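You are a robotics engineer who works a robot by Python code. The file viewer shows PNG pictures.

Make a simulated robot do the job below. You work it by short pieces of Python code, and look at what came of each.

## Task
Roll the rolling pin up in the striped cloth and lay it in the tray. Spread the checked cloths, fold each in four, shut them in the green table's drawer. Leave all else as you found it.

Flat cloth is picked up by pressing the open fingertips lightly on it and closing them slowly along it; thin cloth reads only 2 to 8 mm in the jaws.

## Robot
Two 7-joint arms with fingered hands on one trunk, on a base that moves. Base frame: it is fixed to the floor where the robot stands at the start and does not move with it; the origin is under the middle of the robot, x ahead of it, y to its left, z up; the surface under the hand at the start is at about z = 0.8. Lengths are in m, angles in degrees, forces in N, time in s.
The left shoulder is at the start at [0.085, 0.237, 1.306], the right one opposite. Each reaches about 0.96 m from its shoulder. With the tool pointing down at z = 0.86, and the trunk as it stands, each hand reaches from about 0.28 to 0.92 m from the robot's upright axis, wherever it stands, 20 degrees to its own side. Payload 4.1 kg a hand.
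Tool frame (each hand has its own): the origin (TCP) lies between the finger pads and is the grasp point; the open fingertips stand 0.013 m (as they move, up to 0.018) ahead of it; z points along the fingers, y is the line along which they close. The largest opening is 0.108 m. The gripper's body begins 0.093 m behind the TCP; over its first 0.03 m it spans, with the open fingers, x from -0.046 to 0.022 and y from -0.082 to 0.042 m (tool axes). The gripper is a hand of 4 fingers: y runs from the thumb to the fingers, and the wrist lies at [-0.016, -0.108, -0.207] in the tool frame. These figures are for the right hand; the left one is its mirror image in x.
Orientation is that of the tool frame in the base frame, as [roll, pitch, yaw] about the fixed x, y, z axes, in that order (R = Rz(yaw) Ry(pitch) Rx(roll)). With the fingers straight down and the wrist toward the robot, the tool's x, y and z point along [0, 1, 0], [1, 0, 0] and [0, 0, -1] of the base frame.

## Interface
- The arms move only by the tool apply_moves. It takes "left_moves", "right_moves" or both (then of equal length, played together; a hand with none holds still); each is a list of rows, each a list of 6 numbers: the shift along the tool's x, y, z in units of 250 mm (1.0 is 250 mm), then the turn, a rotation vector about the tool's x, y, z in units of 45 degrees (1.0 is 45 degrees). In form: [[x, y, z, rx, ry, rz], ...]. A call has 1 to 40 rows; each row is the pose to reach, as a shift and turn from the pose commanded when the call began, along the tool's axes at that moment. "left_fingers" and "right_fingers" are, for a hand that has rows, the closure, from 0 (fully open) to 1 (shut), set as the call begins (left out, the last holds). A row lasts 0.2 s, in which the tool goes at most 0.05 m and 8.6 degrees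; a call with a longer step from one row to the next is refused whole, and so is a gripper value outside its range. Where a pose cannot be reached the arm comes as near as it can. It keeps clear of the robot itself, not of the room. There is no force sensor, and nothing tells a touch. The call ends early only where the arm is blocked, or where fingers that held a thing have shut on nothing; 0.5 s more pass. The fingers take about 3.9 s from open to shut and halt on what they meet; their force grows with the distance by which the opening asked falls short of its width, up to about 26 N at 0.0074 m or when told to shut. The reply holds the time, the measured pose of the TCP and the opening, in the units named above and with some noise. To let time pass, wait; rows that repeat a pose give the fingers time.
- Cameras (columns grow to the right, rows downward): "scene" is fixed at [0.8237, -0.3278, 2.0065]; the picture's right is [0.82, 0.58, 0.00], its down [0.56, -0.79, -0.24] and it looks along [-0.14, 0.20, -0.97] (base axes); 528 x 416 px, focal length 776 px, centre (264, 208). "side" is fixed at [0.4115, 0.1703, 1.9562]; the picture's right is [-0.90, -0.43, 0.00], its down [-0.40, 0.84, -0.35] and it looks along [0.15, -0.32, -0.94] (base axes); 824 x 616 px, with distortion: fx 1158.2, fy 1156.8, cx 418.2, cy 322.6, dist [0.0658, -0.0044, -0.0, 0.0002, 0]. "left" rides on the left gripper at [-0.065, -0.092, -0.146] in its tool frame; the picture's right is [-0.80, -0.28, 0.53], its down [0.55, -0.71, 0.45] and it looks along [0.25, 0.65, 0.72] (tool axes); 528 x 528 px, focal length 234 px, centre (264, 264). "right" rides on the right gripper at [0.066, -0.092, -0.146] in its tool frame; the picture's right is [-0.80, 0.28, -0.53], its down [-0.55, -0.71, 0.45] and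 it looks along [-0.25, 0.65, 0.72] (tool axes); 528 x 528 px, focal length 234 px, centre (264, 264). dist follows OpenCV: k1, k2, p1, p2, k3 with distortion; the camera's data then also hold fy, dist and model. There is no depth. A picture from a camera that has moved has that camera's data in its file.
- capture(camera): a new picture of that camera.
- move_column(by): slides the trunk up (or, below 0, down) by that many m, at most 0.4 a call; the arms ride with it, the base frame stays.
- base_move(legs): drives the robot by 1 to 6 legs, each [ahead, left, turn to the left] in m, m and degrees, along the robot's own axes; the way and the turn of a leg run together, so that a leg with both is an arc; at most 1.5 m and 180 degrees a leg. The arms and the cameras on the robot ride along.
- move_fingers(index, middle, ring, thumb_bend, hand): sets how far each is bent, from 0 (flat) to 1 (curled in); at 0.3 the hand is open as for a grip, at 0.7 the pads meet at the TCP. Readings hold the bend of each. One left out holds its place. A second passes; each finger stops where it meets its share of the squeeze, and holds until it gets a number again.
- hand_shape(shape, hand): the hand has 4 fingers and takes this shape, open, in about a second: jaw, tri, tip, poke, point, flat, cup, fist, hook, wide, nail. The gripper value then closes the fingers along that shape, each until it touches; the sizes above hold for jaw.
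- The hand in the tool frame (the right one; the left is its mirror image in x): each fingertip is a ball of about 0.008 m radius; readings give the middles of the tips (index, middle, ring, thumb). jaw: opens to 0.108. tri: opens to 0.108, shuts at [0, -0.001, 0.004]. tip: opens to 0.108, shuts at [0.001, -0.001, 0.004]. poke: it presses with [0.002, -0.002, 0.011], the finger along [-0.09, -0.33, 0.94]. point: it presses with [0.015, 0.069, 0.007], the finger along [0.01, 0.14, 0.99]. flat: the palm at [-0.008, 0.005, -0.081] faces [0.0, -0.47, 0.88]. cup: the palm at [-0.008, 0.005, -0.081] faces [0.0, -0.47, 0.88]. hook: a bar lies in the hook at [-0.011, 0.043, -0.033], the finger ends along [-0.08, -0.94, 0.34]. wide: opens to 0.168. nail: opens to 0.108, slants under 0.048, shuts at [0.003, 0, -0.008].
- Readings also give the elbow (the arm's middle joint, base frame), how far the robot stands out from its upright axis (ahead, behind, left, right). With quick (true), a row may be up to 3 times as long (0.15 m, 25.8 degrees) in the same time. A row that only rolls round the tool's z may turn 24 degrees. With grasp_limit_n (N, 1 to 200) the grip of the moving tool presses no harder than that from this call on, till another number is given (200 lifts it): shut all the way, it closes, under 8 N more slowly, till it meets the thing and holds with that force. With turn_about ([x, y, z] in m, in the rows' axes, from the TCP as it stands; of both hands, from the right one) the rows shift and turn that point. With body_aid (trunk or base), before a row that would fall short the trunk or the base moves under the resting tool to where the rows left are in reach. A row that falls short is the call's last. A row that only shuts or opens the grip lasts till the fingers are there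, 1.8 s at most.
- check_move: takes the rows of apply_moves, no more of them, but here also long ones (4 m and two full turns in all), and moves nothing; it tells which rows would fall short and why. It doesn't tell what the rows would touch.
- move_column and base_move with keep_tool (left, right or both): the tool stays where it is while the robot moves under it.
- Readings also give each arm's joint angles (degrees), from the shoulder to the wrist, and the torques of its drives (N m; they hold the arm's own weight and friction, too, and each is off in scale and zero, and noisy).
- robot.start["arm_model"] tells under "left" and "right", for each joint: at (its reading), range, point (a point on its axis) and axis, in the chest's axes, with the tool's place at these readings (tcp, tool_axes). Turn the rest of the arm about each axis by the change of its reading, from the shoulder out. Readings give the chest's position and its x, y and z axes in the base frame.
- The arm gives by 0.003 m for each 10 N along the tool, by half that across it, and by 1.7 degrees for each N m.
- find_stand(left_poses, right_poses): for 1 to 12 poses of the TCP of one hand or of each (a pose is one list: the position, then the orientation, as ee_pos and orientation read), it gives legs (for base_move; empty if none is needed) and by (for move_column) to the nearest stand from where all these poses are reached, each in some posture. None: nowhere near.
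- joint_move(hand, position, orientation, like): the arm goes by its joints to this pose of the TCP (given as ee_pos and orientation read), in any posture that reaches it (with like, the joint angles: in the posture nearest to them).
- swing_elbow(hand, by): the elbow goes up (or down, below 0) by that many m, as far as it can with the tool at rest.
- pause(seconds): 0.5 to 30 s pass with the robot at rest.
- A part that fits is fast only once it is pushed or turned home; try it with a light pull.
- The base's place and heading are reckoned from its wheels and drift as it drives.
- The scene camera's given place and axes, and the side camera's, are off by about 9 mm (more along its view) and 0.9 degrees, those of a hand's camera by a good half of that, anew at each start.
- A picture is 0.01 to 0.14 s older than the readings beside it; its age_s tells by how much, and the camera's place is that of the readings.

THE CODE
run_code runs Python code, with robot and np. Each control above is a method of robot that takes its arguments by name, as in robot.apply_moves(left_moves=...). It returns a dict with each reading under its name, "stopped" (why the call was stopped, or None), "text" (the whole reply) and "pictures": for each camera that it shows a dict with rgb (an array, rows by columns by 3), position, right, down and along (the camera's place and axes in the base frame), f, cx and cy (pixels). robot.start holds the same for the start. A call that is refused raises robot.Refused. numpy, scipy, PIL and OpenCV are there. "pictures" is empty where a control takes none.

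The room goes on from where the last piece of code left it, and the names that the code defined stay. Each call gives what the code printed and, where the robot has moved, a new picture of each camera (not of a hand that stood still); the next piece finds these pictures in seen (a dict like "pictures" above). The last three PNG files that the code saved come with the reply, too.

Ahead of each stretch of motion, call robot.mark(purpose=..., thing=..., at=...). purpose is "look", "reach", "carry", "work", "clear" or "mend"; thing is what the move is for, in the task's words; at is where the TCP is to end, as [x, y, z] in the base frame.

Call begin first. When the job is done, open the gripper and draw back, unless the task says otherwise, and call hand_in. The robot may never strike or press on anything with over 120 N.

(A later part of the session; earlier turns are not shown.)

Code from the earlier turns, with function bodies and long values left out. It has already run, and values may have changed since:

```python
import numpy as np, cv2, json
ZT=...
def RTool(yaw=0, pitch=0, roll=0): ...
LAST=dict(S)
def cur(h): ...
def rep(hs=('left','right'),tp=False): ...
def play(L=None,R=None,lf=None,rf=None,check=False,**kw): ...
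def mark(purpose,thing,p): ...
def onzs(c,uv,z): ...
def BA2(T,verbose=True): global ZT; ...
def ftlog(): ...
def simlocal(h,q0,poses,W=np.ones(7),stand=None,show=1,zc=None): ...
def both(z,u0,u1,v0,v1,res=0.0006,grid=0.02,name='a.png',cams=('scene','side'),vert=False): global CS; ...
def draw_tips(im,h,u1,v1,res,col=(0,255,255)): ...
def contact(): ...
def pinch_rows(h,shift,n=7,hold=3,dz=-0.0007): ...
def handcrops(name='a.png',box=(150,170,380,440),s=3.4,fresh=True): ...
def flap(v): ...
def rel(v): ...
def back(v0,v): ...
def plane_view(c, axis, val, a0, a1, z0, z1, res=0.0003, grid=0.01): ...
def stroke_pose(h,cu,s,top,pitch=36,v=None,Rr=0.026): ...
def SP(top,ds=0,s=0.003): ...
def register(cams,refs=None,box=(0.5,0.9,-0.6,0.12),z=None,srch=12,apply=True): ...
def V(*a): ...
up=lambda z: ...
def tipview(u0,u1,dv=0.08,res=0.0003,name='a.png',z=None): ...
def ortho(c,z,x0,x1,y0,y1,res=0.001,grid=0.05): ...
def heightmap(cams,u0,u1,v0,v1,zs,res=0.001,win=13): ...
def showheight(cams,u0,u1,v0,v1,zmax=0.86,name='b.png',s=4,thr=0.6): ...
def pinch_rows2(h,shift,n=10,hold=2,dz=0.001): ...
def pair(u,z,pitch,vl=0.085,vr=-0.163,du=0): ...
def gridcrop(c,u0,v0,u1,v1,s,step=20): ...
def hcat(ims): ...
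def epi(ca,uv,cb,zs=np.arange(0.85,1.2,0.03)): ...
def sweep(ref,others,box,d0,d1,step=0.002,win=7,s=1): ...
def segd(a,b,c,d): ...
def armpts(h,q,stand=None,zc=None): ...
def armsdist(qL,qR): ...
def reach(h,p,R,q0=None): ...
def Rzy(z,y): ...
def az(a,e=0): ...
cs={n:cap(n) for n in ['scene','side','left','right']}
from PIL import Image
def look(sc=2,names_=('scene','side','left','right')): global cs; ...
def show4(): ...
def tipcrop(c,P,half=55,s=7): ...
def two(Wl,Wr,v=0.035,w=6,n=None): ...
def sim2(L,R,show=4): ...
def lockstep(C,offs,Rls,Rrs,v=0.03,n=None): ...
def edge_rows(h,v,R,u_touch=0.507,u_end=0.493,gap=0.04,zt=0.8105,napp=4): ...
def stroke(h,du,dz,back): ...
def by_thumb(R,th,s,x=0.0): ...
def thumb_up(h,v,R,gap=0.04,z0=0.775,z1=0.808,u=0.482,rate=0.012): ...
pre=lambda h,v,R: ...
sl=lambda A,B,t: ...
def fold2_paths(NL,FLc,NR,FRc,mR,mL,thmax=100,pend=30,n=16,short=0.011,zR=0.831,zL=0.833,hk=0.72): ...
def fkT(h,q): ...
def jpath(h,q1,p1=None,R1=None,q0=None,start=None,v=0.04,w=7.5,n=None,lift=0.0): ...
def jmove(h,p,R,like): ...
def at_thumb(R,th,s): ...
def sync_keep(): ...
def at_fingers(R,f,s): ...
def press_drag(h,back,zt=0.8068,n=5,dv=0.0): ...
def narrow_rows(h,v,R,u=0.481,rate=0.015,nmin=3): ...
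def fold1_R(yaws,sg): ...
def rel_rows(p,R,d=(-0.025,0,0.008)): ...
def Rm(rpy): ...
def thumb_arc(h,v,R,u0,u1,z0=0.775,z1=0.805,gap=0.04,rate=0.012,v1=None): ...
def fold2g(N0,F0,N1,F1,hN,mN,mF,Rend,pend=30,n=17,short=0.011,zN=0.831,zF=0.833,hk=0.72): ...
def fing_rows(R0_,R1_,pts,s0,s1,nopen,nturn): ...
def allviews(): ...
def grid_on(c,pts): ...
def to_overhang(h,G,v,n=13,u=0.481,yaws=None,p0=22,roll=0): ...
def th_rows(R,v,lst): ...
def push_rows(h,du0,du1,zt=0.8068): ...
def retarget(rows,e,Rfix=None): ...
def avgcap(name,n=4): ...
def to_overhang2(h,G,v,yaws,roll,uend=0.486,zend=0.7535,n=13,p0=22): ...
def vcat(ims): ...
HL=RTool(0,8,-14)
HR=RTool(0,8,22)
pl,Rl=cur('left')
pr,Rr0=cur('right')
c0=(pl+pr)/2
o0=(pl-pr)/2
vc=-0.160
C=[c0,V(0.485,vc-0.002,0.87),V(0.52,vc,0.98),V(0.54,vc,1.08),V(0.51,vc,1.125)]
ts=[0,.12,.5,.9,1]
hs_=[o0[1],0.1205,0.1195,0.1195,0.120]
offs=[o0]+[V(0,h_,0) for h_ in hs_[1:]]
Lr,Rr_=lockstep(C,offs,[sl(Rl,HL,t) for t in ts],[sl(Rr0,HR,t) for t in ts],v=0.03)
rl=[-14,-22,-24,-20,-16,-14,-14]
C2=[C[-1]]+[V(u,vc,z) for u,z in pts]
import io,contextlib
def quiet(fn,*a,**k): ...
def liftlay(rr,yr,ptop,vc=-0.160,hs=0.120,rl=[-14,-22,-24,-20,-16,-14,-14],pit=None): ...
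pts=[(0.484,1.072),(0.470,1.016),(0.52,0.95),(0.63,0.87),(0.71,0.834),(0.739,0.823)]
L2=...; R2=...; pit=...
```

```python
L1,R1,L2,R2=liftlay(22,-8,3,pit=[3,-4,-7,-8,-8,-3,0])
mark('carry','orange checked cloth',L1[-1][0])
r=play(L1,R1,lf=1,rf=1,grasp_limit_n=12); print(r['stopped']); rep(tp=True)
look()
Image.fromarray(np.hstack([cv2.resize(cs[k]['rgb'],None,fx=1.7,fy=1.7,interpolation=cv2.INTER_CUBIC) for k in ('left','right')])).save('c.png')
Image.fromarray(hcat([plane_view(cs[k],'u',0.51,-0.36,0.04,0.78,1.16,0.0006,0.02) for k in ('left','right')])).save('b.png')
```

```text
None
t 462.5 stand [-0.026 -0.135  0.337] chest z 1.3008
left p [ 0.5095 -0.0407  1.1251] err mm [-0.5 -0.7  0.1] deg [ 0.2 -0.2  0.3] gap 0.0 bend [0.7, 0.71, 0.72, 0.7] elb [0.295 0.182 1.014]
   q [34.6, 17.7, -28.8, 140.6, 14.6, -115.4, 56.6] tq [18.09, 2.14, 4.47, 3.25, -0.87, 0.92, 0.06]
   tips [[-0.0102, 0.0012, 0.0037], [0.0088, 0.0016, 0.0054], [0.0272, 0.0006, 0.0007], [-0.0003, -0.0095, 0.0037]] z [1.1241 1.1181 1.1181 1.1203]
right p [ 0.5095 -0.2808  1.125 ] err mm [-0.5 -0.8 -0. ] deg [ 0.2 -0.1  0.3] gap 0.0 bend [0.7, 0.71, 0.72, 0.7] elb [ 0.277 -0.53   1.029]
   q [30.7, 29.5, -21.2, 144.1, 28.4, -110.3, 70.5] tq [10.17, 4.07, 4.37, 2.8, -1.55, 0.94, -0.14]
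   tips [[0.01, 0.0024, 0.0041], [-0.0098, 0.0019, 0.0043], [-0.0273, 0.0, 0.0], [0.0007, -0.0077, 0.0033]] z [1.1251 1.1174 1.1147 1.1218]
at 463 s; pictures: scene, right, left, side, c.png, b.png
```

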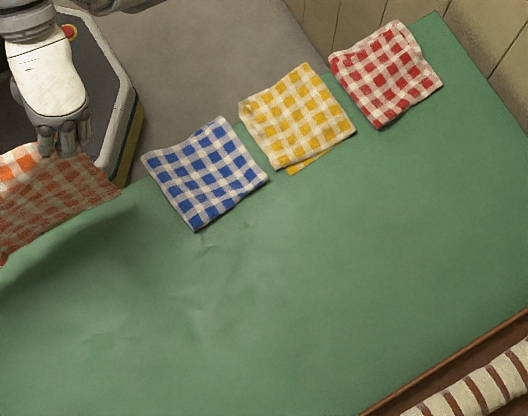

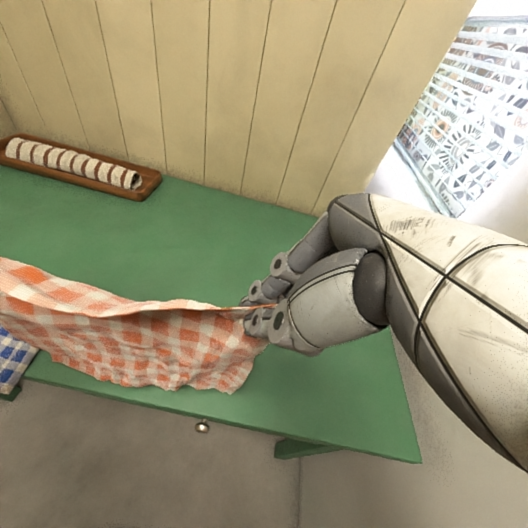

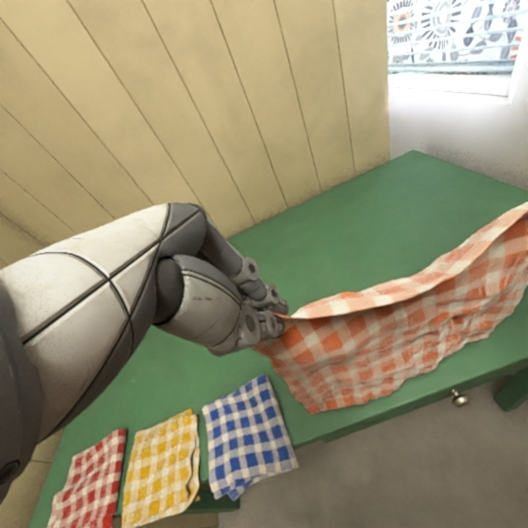

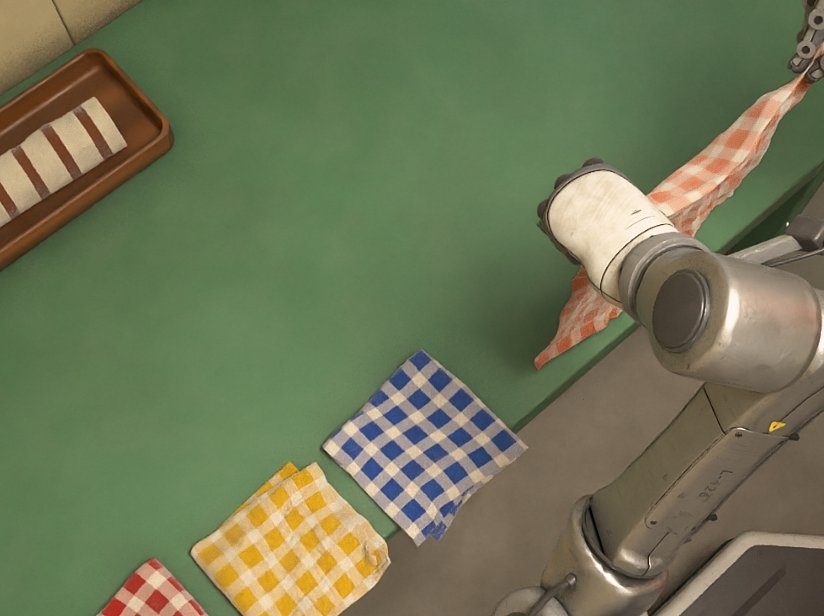

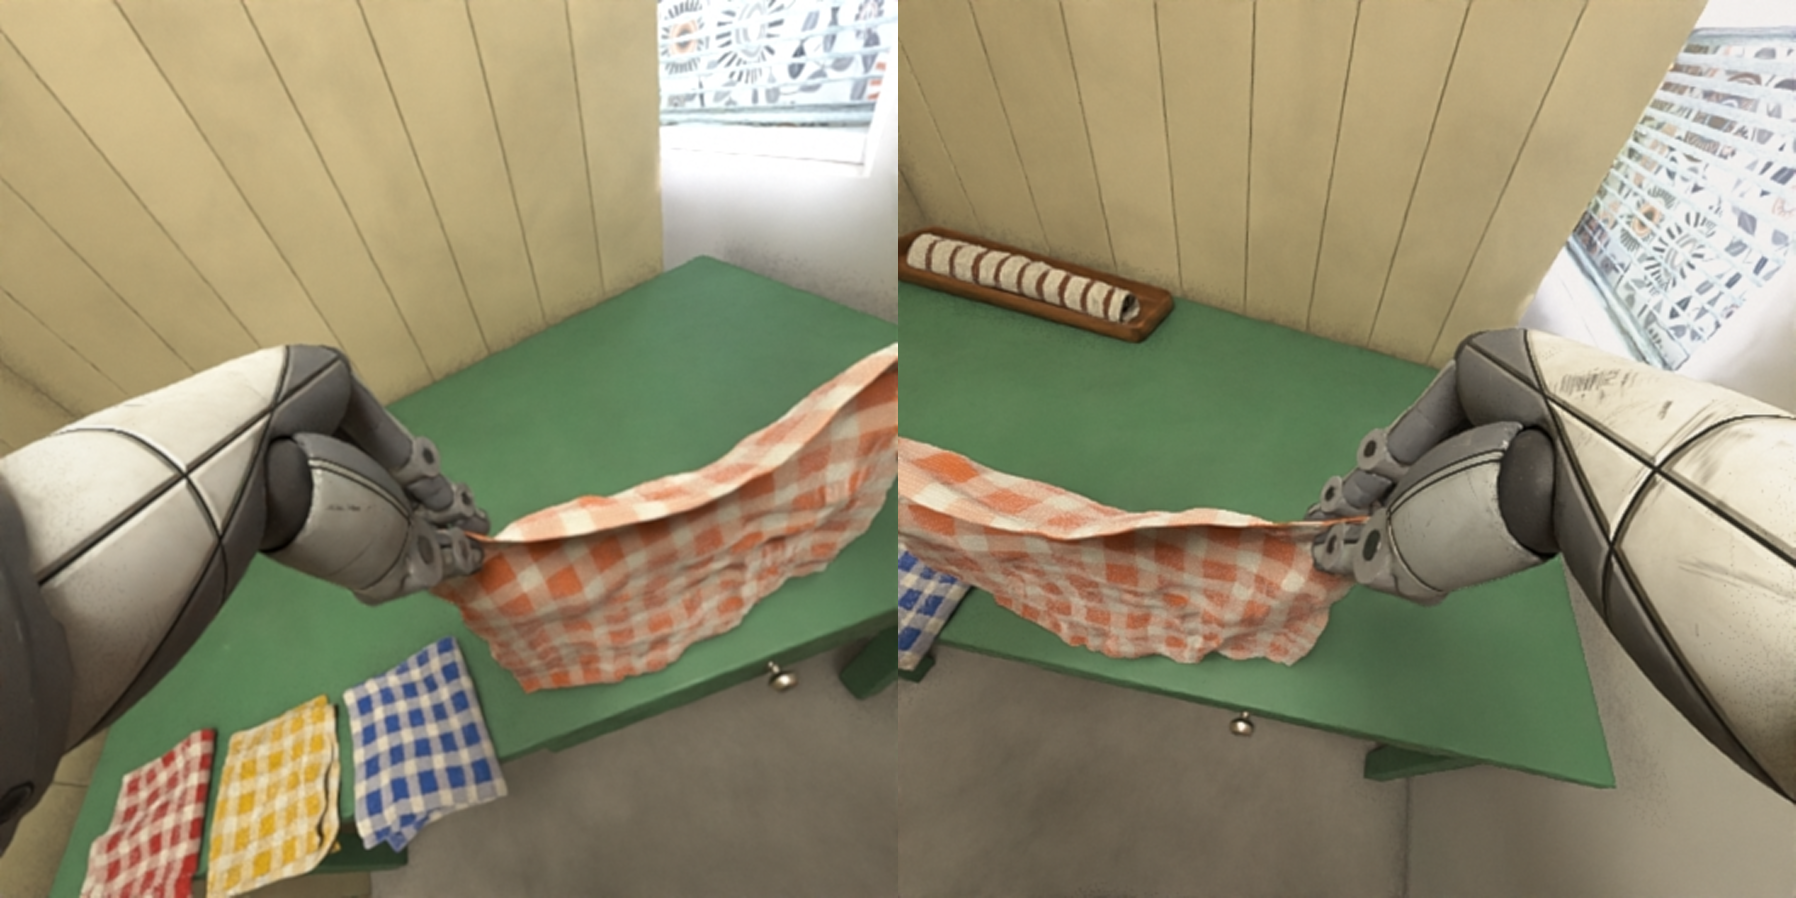

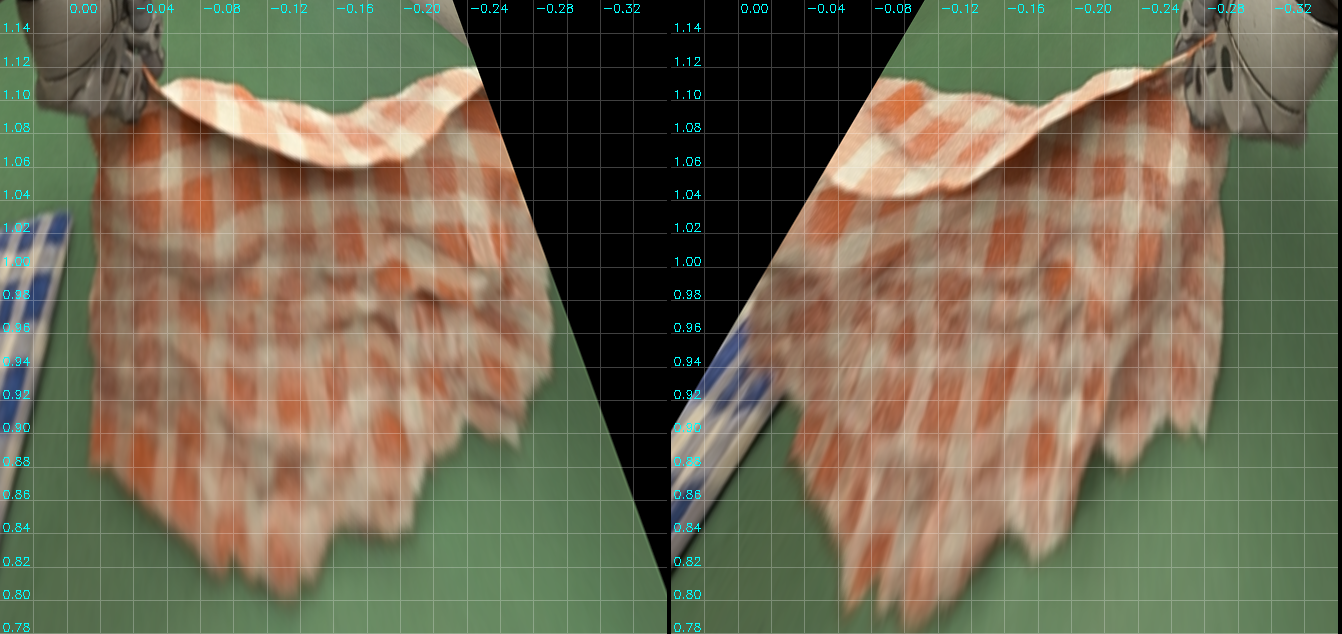

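```python
pl,Rl_=cur('left'); pr,Rr_0=cur('right')
C2=[(pl+pr)/2]+[V(u,vc,z) for u,z in pts]
p0=[8,0,-5,-8,-8,-3,0]; pr_=[3,-4,-7,-8,-8,-3,0]; rl=[-14,-22,-24,-20,-16,-14,-14]; yr=[-8,-8,-8,-7,-4,-1,0]
L2,R2=lockstep(C2,[V(0,h_,0) for h_ in (0.120,0.1215,0.122,0.122,0.122,0.122,0.122)],[RTool(0,p_,r_) for p_,r_ in zip(p0,rl)],[RTool(y_,p_,22) for y_,p_ in zip(yr,pr_)],v=0.03)
sim2(L2,R2,show=3)
r=play(L2,R2,check=True)
if 'every row is in reach' in r['text']:
    mark('work','orange checked cloth',L2[-1][0])
    r=play(L2,R2); print(r['stopped']); rep(tp=True)
    look()
    both(ZT,0.44,0.86,-0.40,0.10,res=0.0006,grid=0.02,name='b.png')
    Image.fromarray(np.hstack([cv2.resize(cs[k]['rgb'],None,fx=1.7,fy=1.7,interpolation=cv2.INTER_CUBIC) for k in ('left','right')])).save('c.png')
```

```text
0 [ 0.502 -0.039  1.111] err 0.000 [  32   17  -27  140   17 -114   57] elb [0.279 0.183 1.004]
3 [ 0.471 -0.038  1.029] err 0.000 [  19   16  -25  139   21 -106   56] elb [0.199 0.188 0.958]
6 [ 0.513 -0.038  0.957] err 0.000 [ 18  16 -26 125  20 -97  52] elb [0.195 0.191 0.957]
9 [ 0.579 -0.038  0.901] err 0.000 [ 23  16 -28 108  19 -86  47] elb [0.223 0.184 0.969]
12 [ 0.654 -0.038  0.858] err 0.000 [ 30  14 -29  89  19 -74  44] elb [0.265 0.166 0.99 ]
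15 [ 0.729 -0.038  0.826] err 0.000 [ 37  12 -30  69  18 -58  40] elb [0.304 0.141 1.015]
16 [ 0.739 -0.038  0.823] err 0.000 [ 38  11 -30  66  18 -55  40] elb [0.309 0.137 1.019]
0 [ 0.502 -0.281  1.111] err 0.000 [  29   29  -22  143   29 -110   71] elb [ 0.266 -0.53   1.023]
3 [ 0.471 -0.282  1.029] err 0.000 [  19   29  -25  142   26 -105   69] elb [ 0.202 -0.536  0.988]
6 [ 0.513 -0.282  0.957] err 0.000 [ 16  28 -27 129  24 -92  63] elb [ 0.184 -0.534  0.979]
9 [ 0.579 -0.282  0.901] err 0.000 [ 20  26 -28 112  26 -79  57] elb [ 0.209 -0.521  0.984]
12 [ 0.654 -0.282  0.858] err 0.000 [ 27  24 -29  93  29 -67  49] elb [ 0.252 -0.499  0.999]
15 [ 0.729 -0.282  0.826] err 0.000 [ 35  21 -31  73  32 -51  39] elb [ 0.297 -0.47   1.02 ]
16 [ 0.739 -0.282  0.823] err 0.000 [ 36  21 -31  70  33 -49  38] elb [ 0.302 -0.465  1.024]
min arm dist 0.273
every row is in reach
left fingertips at the last pose, as now bent (base frame): [[0.658, -0.342, 0.822], [0.667, -0.326, 0.816], [0.672, -0.308, 0.816], [0.653, -0.33, 0.819]]
right fingertips at the last pose, as now bent (base frame): [[0.572, -0.548, 0.824], [0.565, -0.564, 0.815], [0.556, -0.58, 0.814], [0.56, -0.551, 0.82]]
None
t 468.8 stand [-0.026 -0.135  0.337] chest z 1.3007
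left p [ 0.7382 -0.0377  0.8227] err mm [-0.8  0.3 -0.3] deg [0.2 0.2 0.2] gap 0.0 bend [0.7, 0.71, 0.72, 0.7] elb [0.306 0.136 1.015]
   q [37.1, 11.2, -29.7, 67.6, 17.0, -56.1, 40.2] tq [23.53, 2.73, 3.97, 8.82, -1.3, 0.96, 0.13]
   tips [[-0.0102, 0.0012, 0.0037], [0.0089, 0.003, 0.005], [0.0272, 0.0006, 0.0007], [-0.0003, -0.0095, 0.0037]] z [0.8215 0.8157 0.8155 0.8192]
right p [ 0.739  -0.2822  0.8233] err mm [ 0.  -0.2  0.3] deg [ 0.  -0.1 -0. ] gap 0.0 bend [0.7, 0.71, 0.72, 0.7] elb [ 0.3   -0.465  1.018]
   q [34.5, 20.2, -29.4, 71.4, 31.4, -50.2, 37.6] tq [14.48, 3.31, 5.19, 5.89, -1.55, 1.09, -0.1]
   tips [[0.01, 0.0024, 0.0041], [-0.0098, 0.0019, 0.0043], [-0.0273, 0.0, 0.0], [0.0007, -0.0077, 0.0033]] z [0.8232 0.8156 0.8131 0.8205]
at 469 s; pictures: scene, right, left, side, b.png, c.png
```

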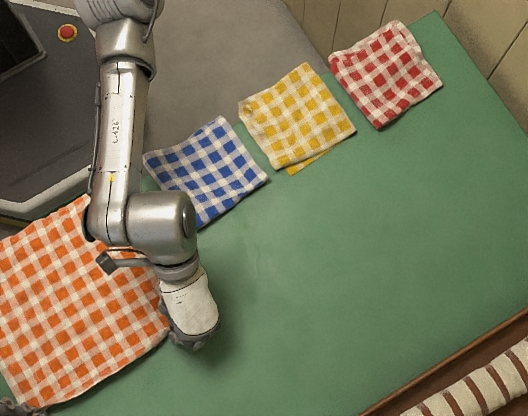

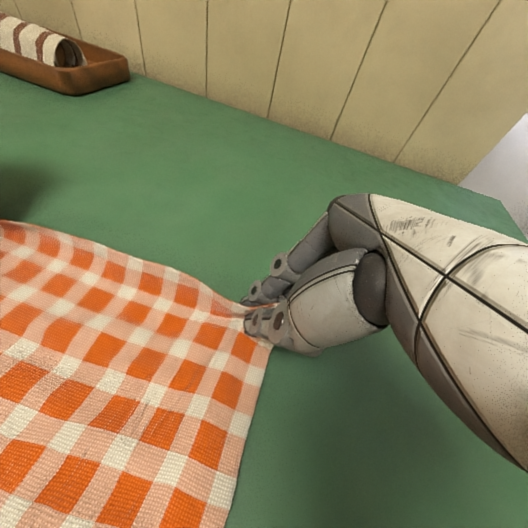

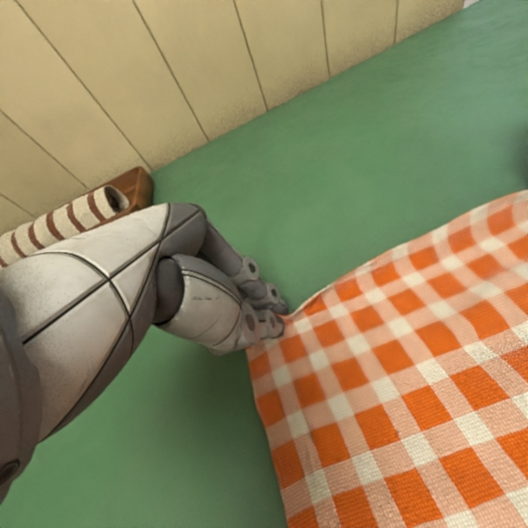

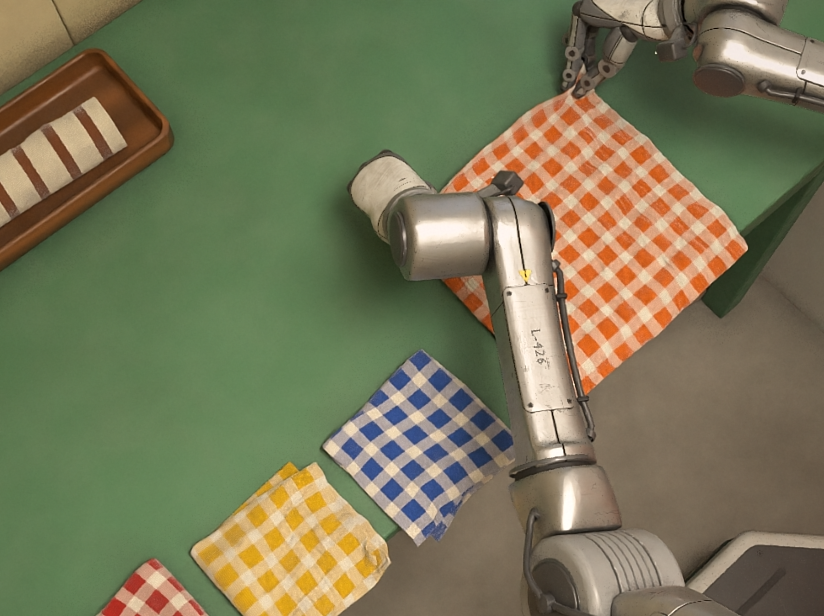

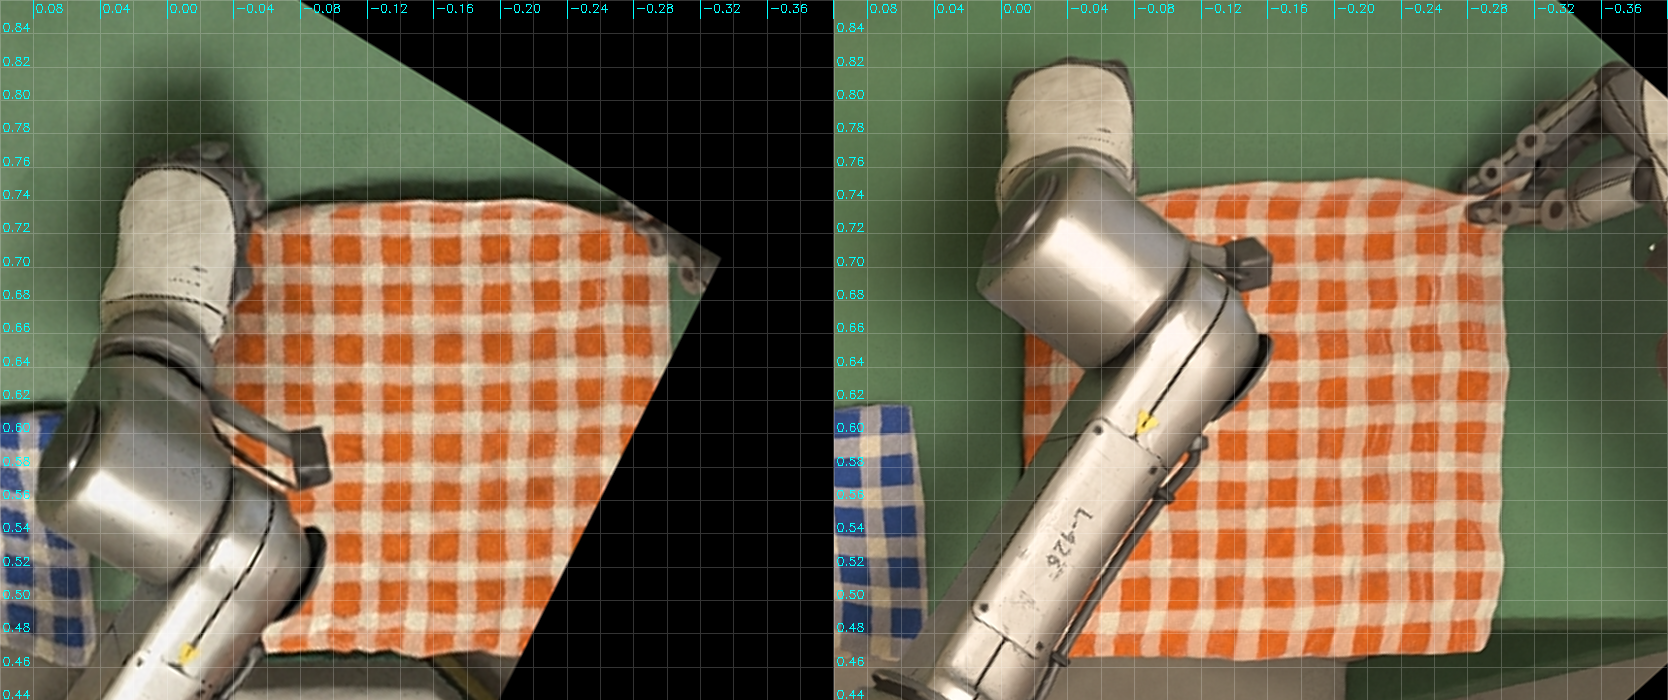

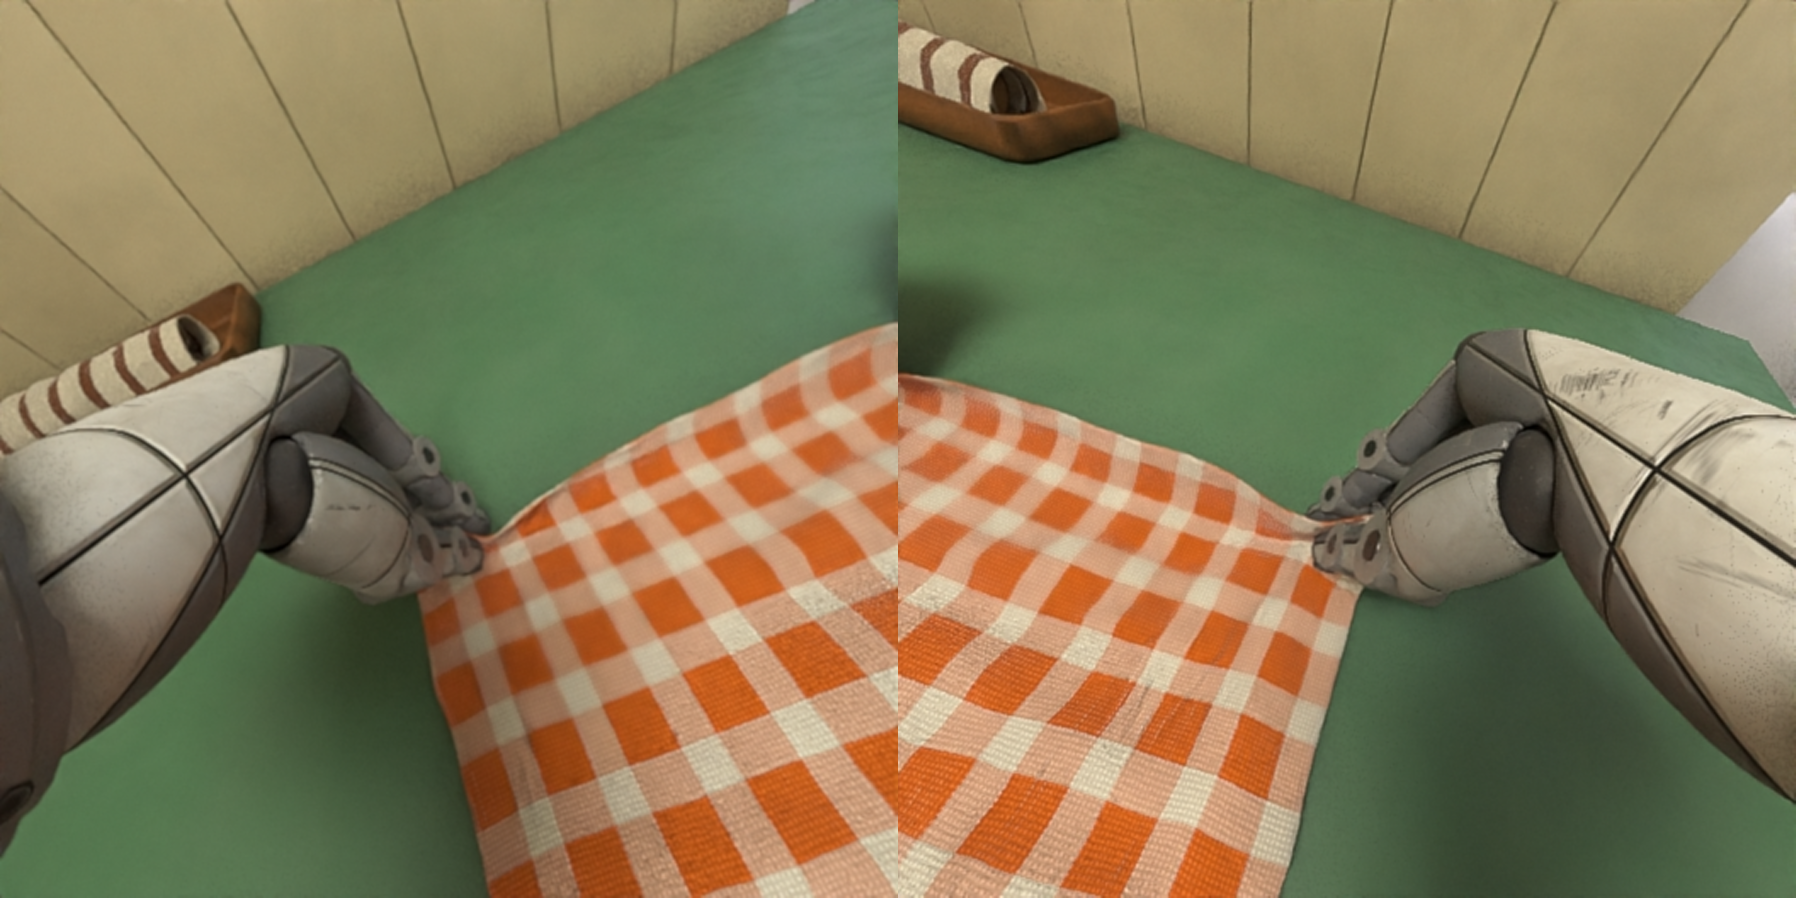

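```python
pl,Rl_=cur('left'); pr,Rr_0=cur('right')
fp=[(0.706,0.871),(0.632,0.905),(0.556,0.877),(0.511,0.842),(0.497,0.829)]
C3=[(pl+pr)/2]+[V(u,v_,z) for (u,z),v_ in zip(fp,(-0.160,-0.159,-0.158,-0.158,-0.158))]
RL3=fold1_R([0,-4,-15,-23,-21,-18],1); RR3=fold1_R([0,6,21,28,25,22],-1)
L3,R3=lockstep(C3,[V(0,0.122,0)]*6,[Rl_]+RL3[1:],[Rr_0]+RR3[1:],v=0.028)
sim2(L3,R3,show=2)
r=play(L3,R3,check=True)
```

```text
0 [ 0.731 -0.038  0.837] err 0.000 [ 36  12 -30  71  16 -56  40] elb [0.298 0.144 1.011]
2 [ 0.699 -0.038  0.876] err 0.000 [ 29  15 -30  87  12 -57  39] elb [0.26  0.172 0.988]
4 [ 0.66  -0.037  0.899] err 0.000 [ 20  18 -31  99   7 -49  36] elb [0.208 0.2   0.965]
6 [ 0.615 -0.037  0.903] err 0.000 [ 11  20 -32 106   1 -35  32] elb [0.143 0.218 0.947]
8 [ 0.563 -0.036  0.881] err 0.000 [  0  19 -31 105  -5 -14  27] elb [0.065 0.215 0.933]
10 [ 0.52  -0.036  0.85 ] err 0.000 [-10  11 -28 100 -11   3  20] elb [-0.002  0.166  0.923]
12 [ 0.497 -0.036  0.829] err 0.000 [-15   5 -25  97 -12  12  15] elb [-0.035  0.124  0.924]
0 [ 0.731 -0.282  0.837] err 0.000 [ 34  21 -29  75  31 -51  37] elb [ 0.292 -0.472  1.017]
2 [ 0.699 -0.282  0.876] err 0.000 [ 28  25 -29  89  29 -50  35] elb [ 0.256 -0.505  1.003]
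4 [ 0.66  -0.281  0.899] err 0.000 [ 20  29 -30 100  27 -41  29] elb [ 0.208 -0.537  0.991]
6 [ 0.615 -0.281  0.903] err 0.000 [ 11  32 -31 107  25 -28  22] elb [ 0.15  -0.559  0.98 ]
8 [ 0.563 -0.28   0.881] err 0.000 [  2  32 -32 107  21  -9  14] elb [ 0.082 -0.561  0.967]
10 [ 0.52 -0.28  0.85] err 0.000 [ -8  25 -30 104  16   5   6] elb [ 0.017 -0.524  0.947]
12 [ 0.497 -0.28   0.829] err 0.000 [-13  19 -28 102  13  12   1] elb [-0.02  -0.485  0.938]
min arm dist 0.274
every row is in reach
left fingertips at the last pose, as now bent (base frame): [[0.435, -0.245, 0.828], [0.45, -0.234, 0.828], [0.46, -0.217, 0.827], [0.438, -0.235, 0.819]]
right fingertips at the last pose, as now bent (base frame): [[0.348, -0.45, 0.83], [0.35, -0.47, 0.828], [0.346, -0.487, 0.828], [0.343, -0.459, 0.821]]
at 469 s; pictures: scene, side
```

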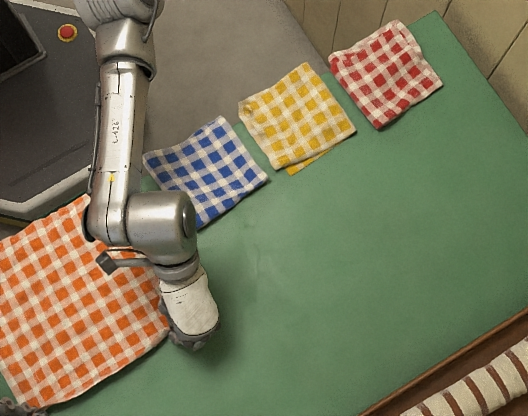

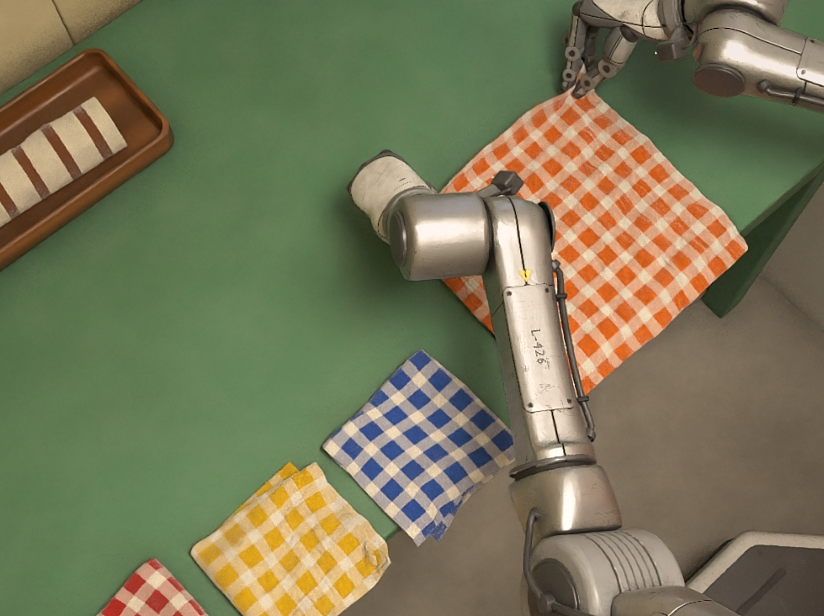

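```python
mark('work','orange checked cloth',L3[-1][0])
r=play(L3,R3); print(r['stopped']); rep(tp=True)
look()
both(ZT,0.43,0.68,-0.36,0.06,res=0.0005,grid=0.02,name='b.png')
Image.fromarray(np.hstack([cv2.resize(cs[k]['rgb'],None,fx=1.7,fy=1.7,interpolation=cv2.INTER_CUBIC) for k in ('left','right')])).save('c.png')
```

```text
None
t 471.9 stand [-0.026 -0.135  0.337] chest z 1.3003
left p [ 0.4964 -0.0366  0.829 ] err mm [-0.6 -0.6  0. ] deg [-0.1  0.2  0. ] gap 0.0 bend [0.7, 0.71, 0.72, 0.7] elb [-0.036  0.123  0.924]
   q [-15.7, 5.3, -24.8, 97.1, -12.2, 12.2, 14.5] tq [4.98, -1.68, -0.28, 8.92, -0.89, 1.16, 0.22]
   tips [[-0.0102, 0.0012, 0.0037], [0.0084, 0.0025, 0.0046], [0.0272, 0.0006, 0.0007], [-0.0003, -0.0095, 0.0037]] z [0.8286 0.828  0.8274 0.8191]
right p [ 0.4967 -0.2809  0.8291] err mm [-0.3 -0.9  0.1] deg [-0.1  0.  -0. ] gap 0.0 bend [0.7, 0.71, 0.72, 0.7] elb [-0.021 -0.484  0.938]
   q [-13.6, 19.1, -28.2, 101.8, 11.9, 12.2, 2.0] tq [3.44, 2.02, 2.51, 6.68, -1.32, 1.31, 0.01]
   tips [[0.01, 0.001, 0.0042], [-0.0116, 0.0012, 0.0038], [-0.0273, 0.0, 0.0], [0.0007, -0.0077, 0.0033]] z [0.8282 0.8273 0.8275 0.8209]
at 472 s; pictures: scene, right, left, side, b.png, c.png
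```

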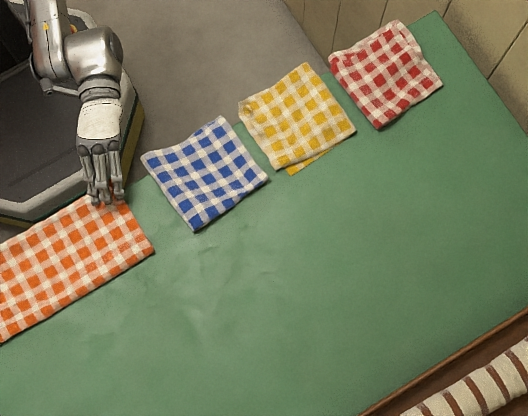

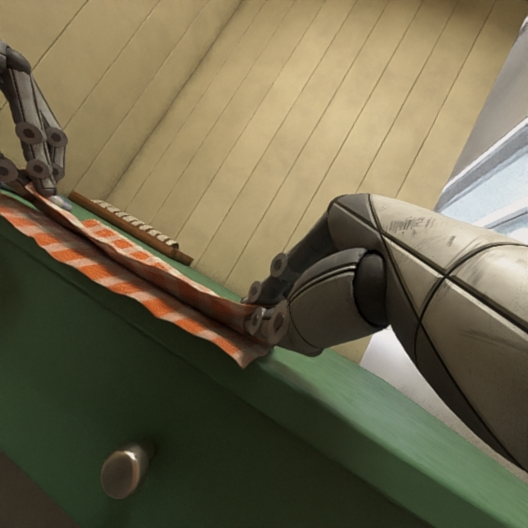

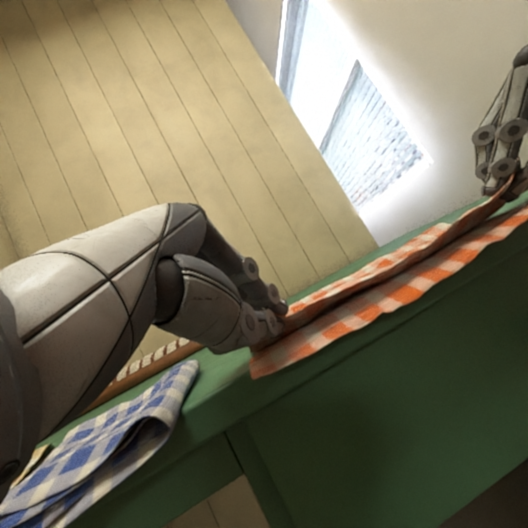

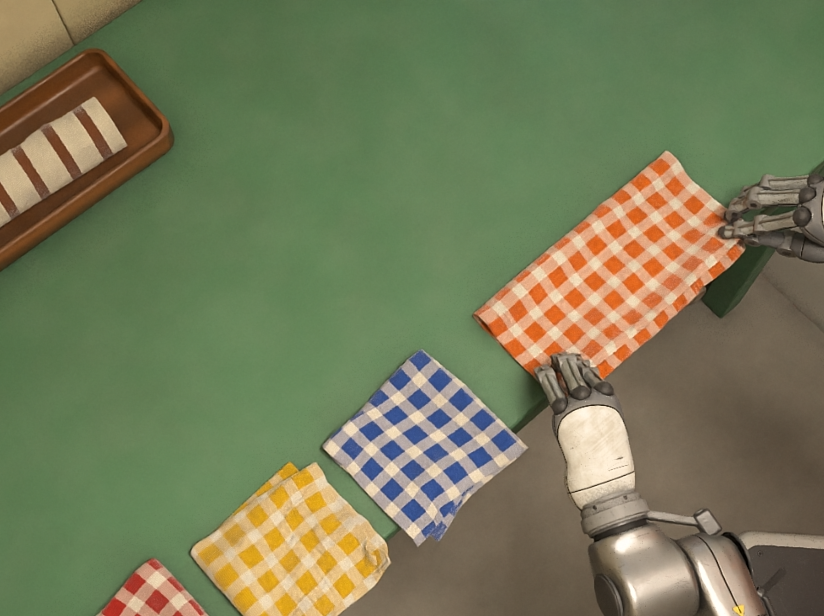

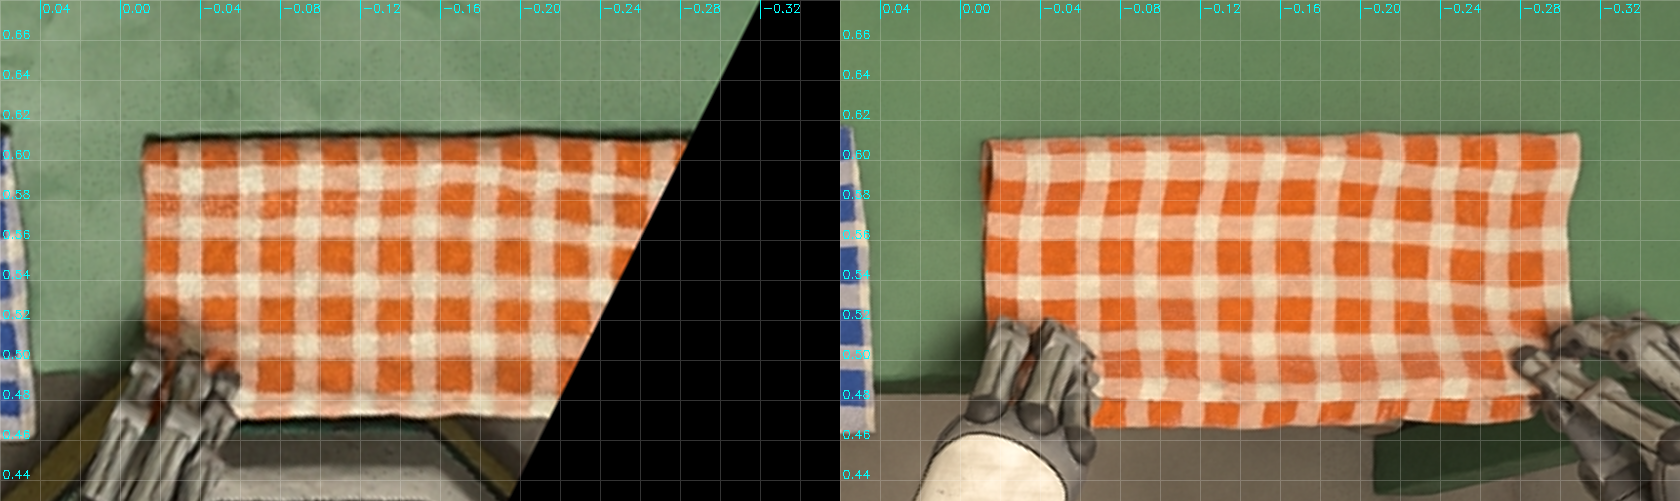

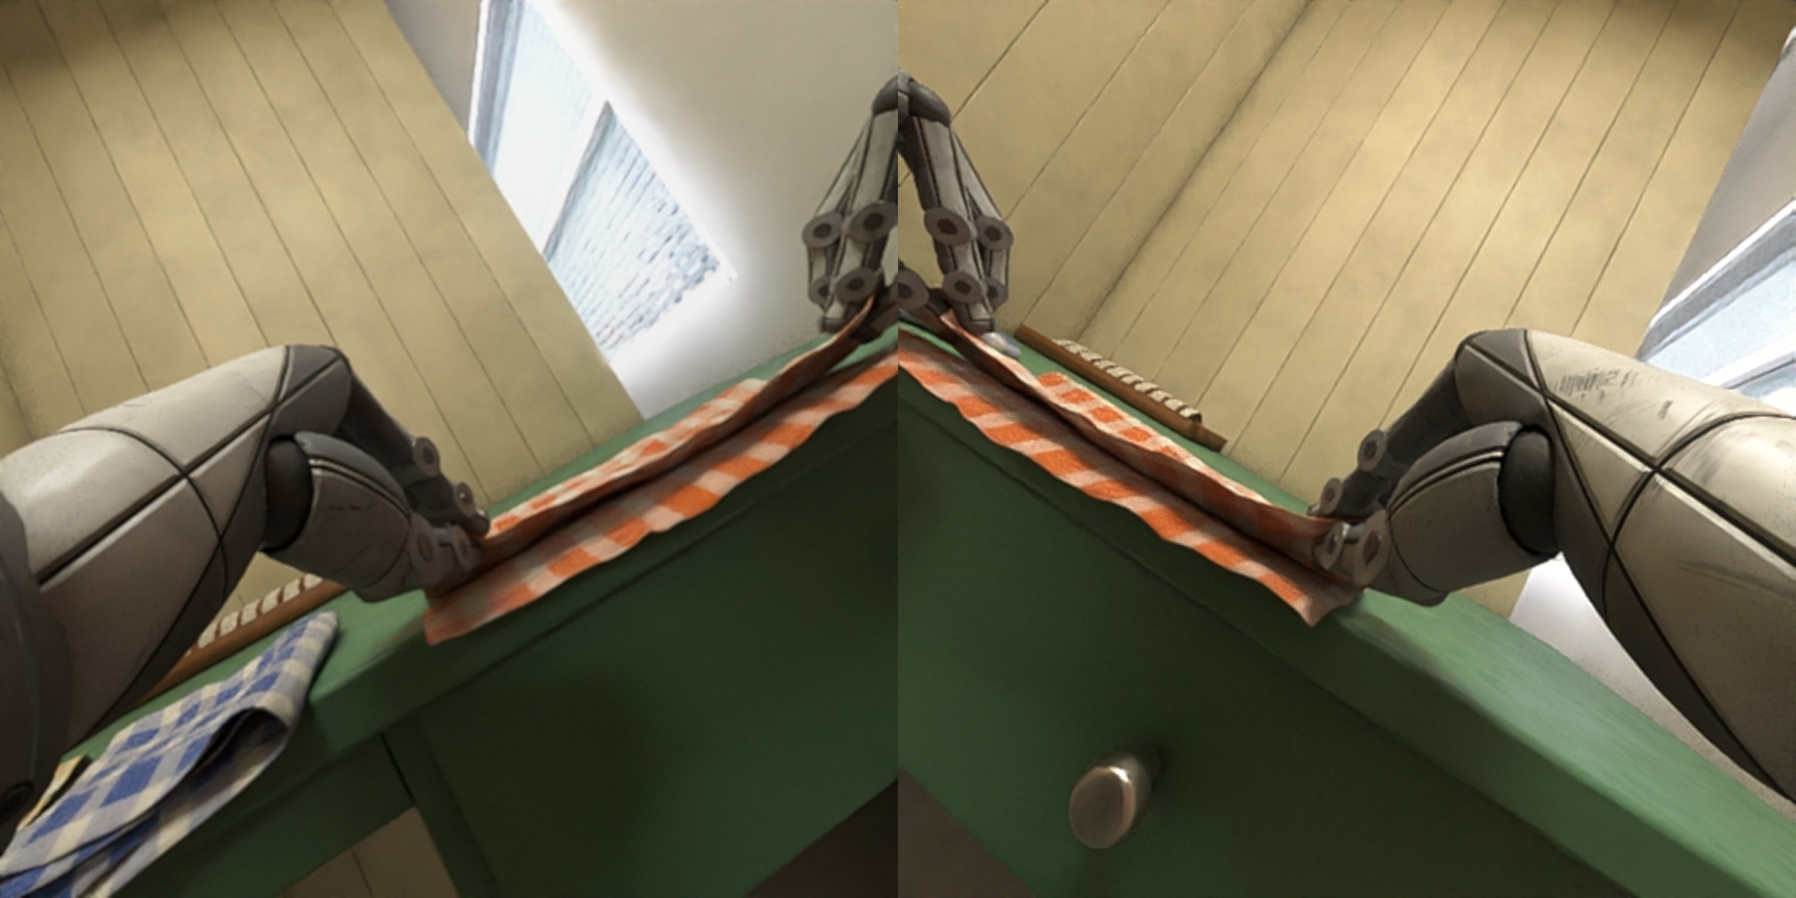

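```python
pl,Rl_=cur('left'); pr,Rr_0=cur('right')
d=V(-0.009,0.001,-0.001)
r=play([(pl+d*0.6,Rl_),(pl+d,Rl_)],[(pr+d*0.6,Rr_0),(pr+d,Rr_0)])
pl,Rl_=cur('left'); pr,Rr_0=cur('right')
Lr=rel_rows(pl,Rl_,(-0.03,0,0.01)); Rr_=rel_rows(pr,Rr_0,(-0.03,0,0.01))
mark('clear','orange checked cloth',Lr[-1][0])
r=play(Lr,Rr_,lf=0.63,rf=0.63); print(r['stopped']); rep(tp=True)
look()
both(ZT,0.43,0.68,-0.36,0.06,res=0.0005,grid=0.02,name='b.png')
Image.fromarray(np.hstack([cv2.resize(cs[k]['rgb'],None,fx=1.7,fy=1.7,interpolation=cv2.INTER_CUBIC) for k in ('left','right')])).save('c.png')
```

```text
None
t 474.5 stand [-0.026 -0.135  0.337] chest z 1.3003
left p [ 0.4575 -0.0361  0.8382] err mm [-0.5 -1.1  0.2] deg [-0.1  0.2  0. ] gap 0.04 bend [0.55, 0.55, 0.55, 0.55] elb [-0.074  0.126  0.933]
   q [-21.3, 6.2, -26.3, 102.4, -13.5, 12.1, 14.2] tq [2.48, -0.83, 0.16, 8.86, -0.77, 1.29, 0.26]
   tips [[-0.0091, 0.0276, 0.0034], [0.0103, 0.028, 0.0044], [0.0272, 0.0283, 0.0018], [0.0018, -0.0295, 0.0032]] z [0.8597 0.8583 0.859  0.8119]
right p [ 0.4573 -0.28    0.8388] err mm [-0.7 -1.   0.8] deg [-0.2  0.1 -0. ] gap 0.0419 bend [0.55, 0.55, 0.55, 0.55] elb [-0.06  -0.486  0.947]
   q [-19.2, 19.7, -28.6, 107.2, 10.1, 12.0, 1.5] tq [1.32, 1.69, 2.36, 6.78, -1.27, 1.5, -0.06]
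   tips [[0.0094, 0.0275, 0.0035], [-0.0092, 0.0278, 0.0041], [-0.0267, 0.0282, -0.0002], [-0.0017, -0.028, 0.0034]] z [0.8601 0.859  0.8608 0.8136]
at 475 s; pictures: scene, right, left, side, b.png, c.png
```

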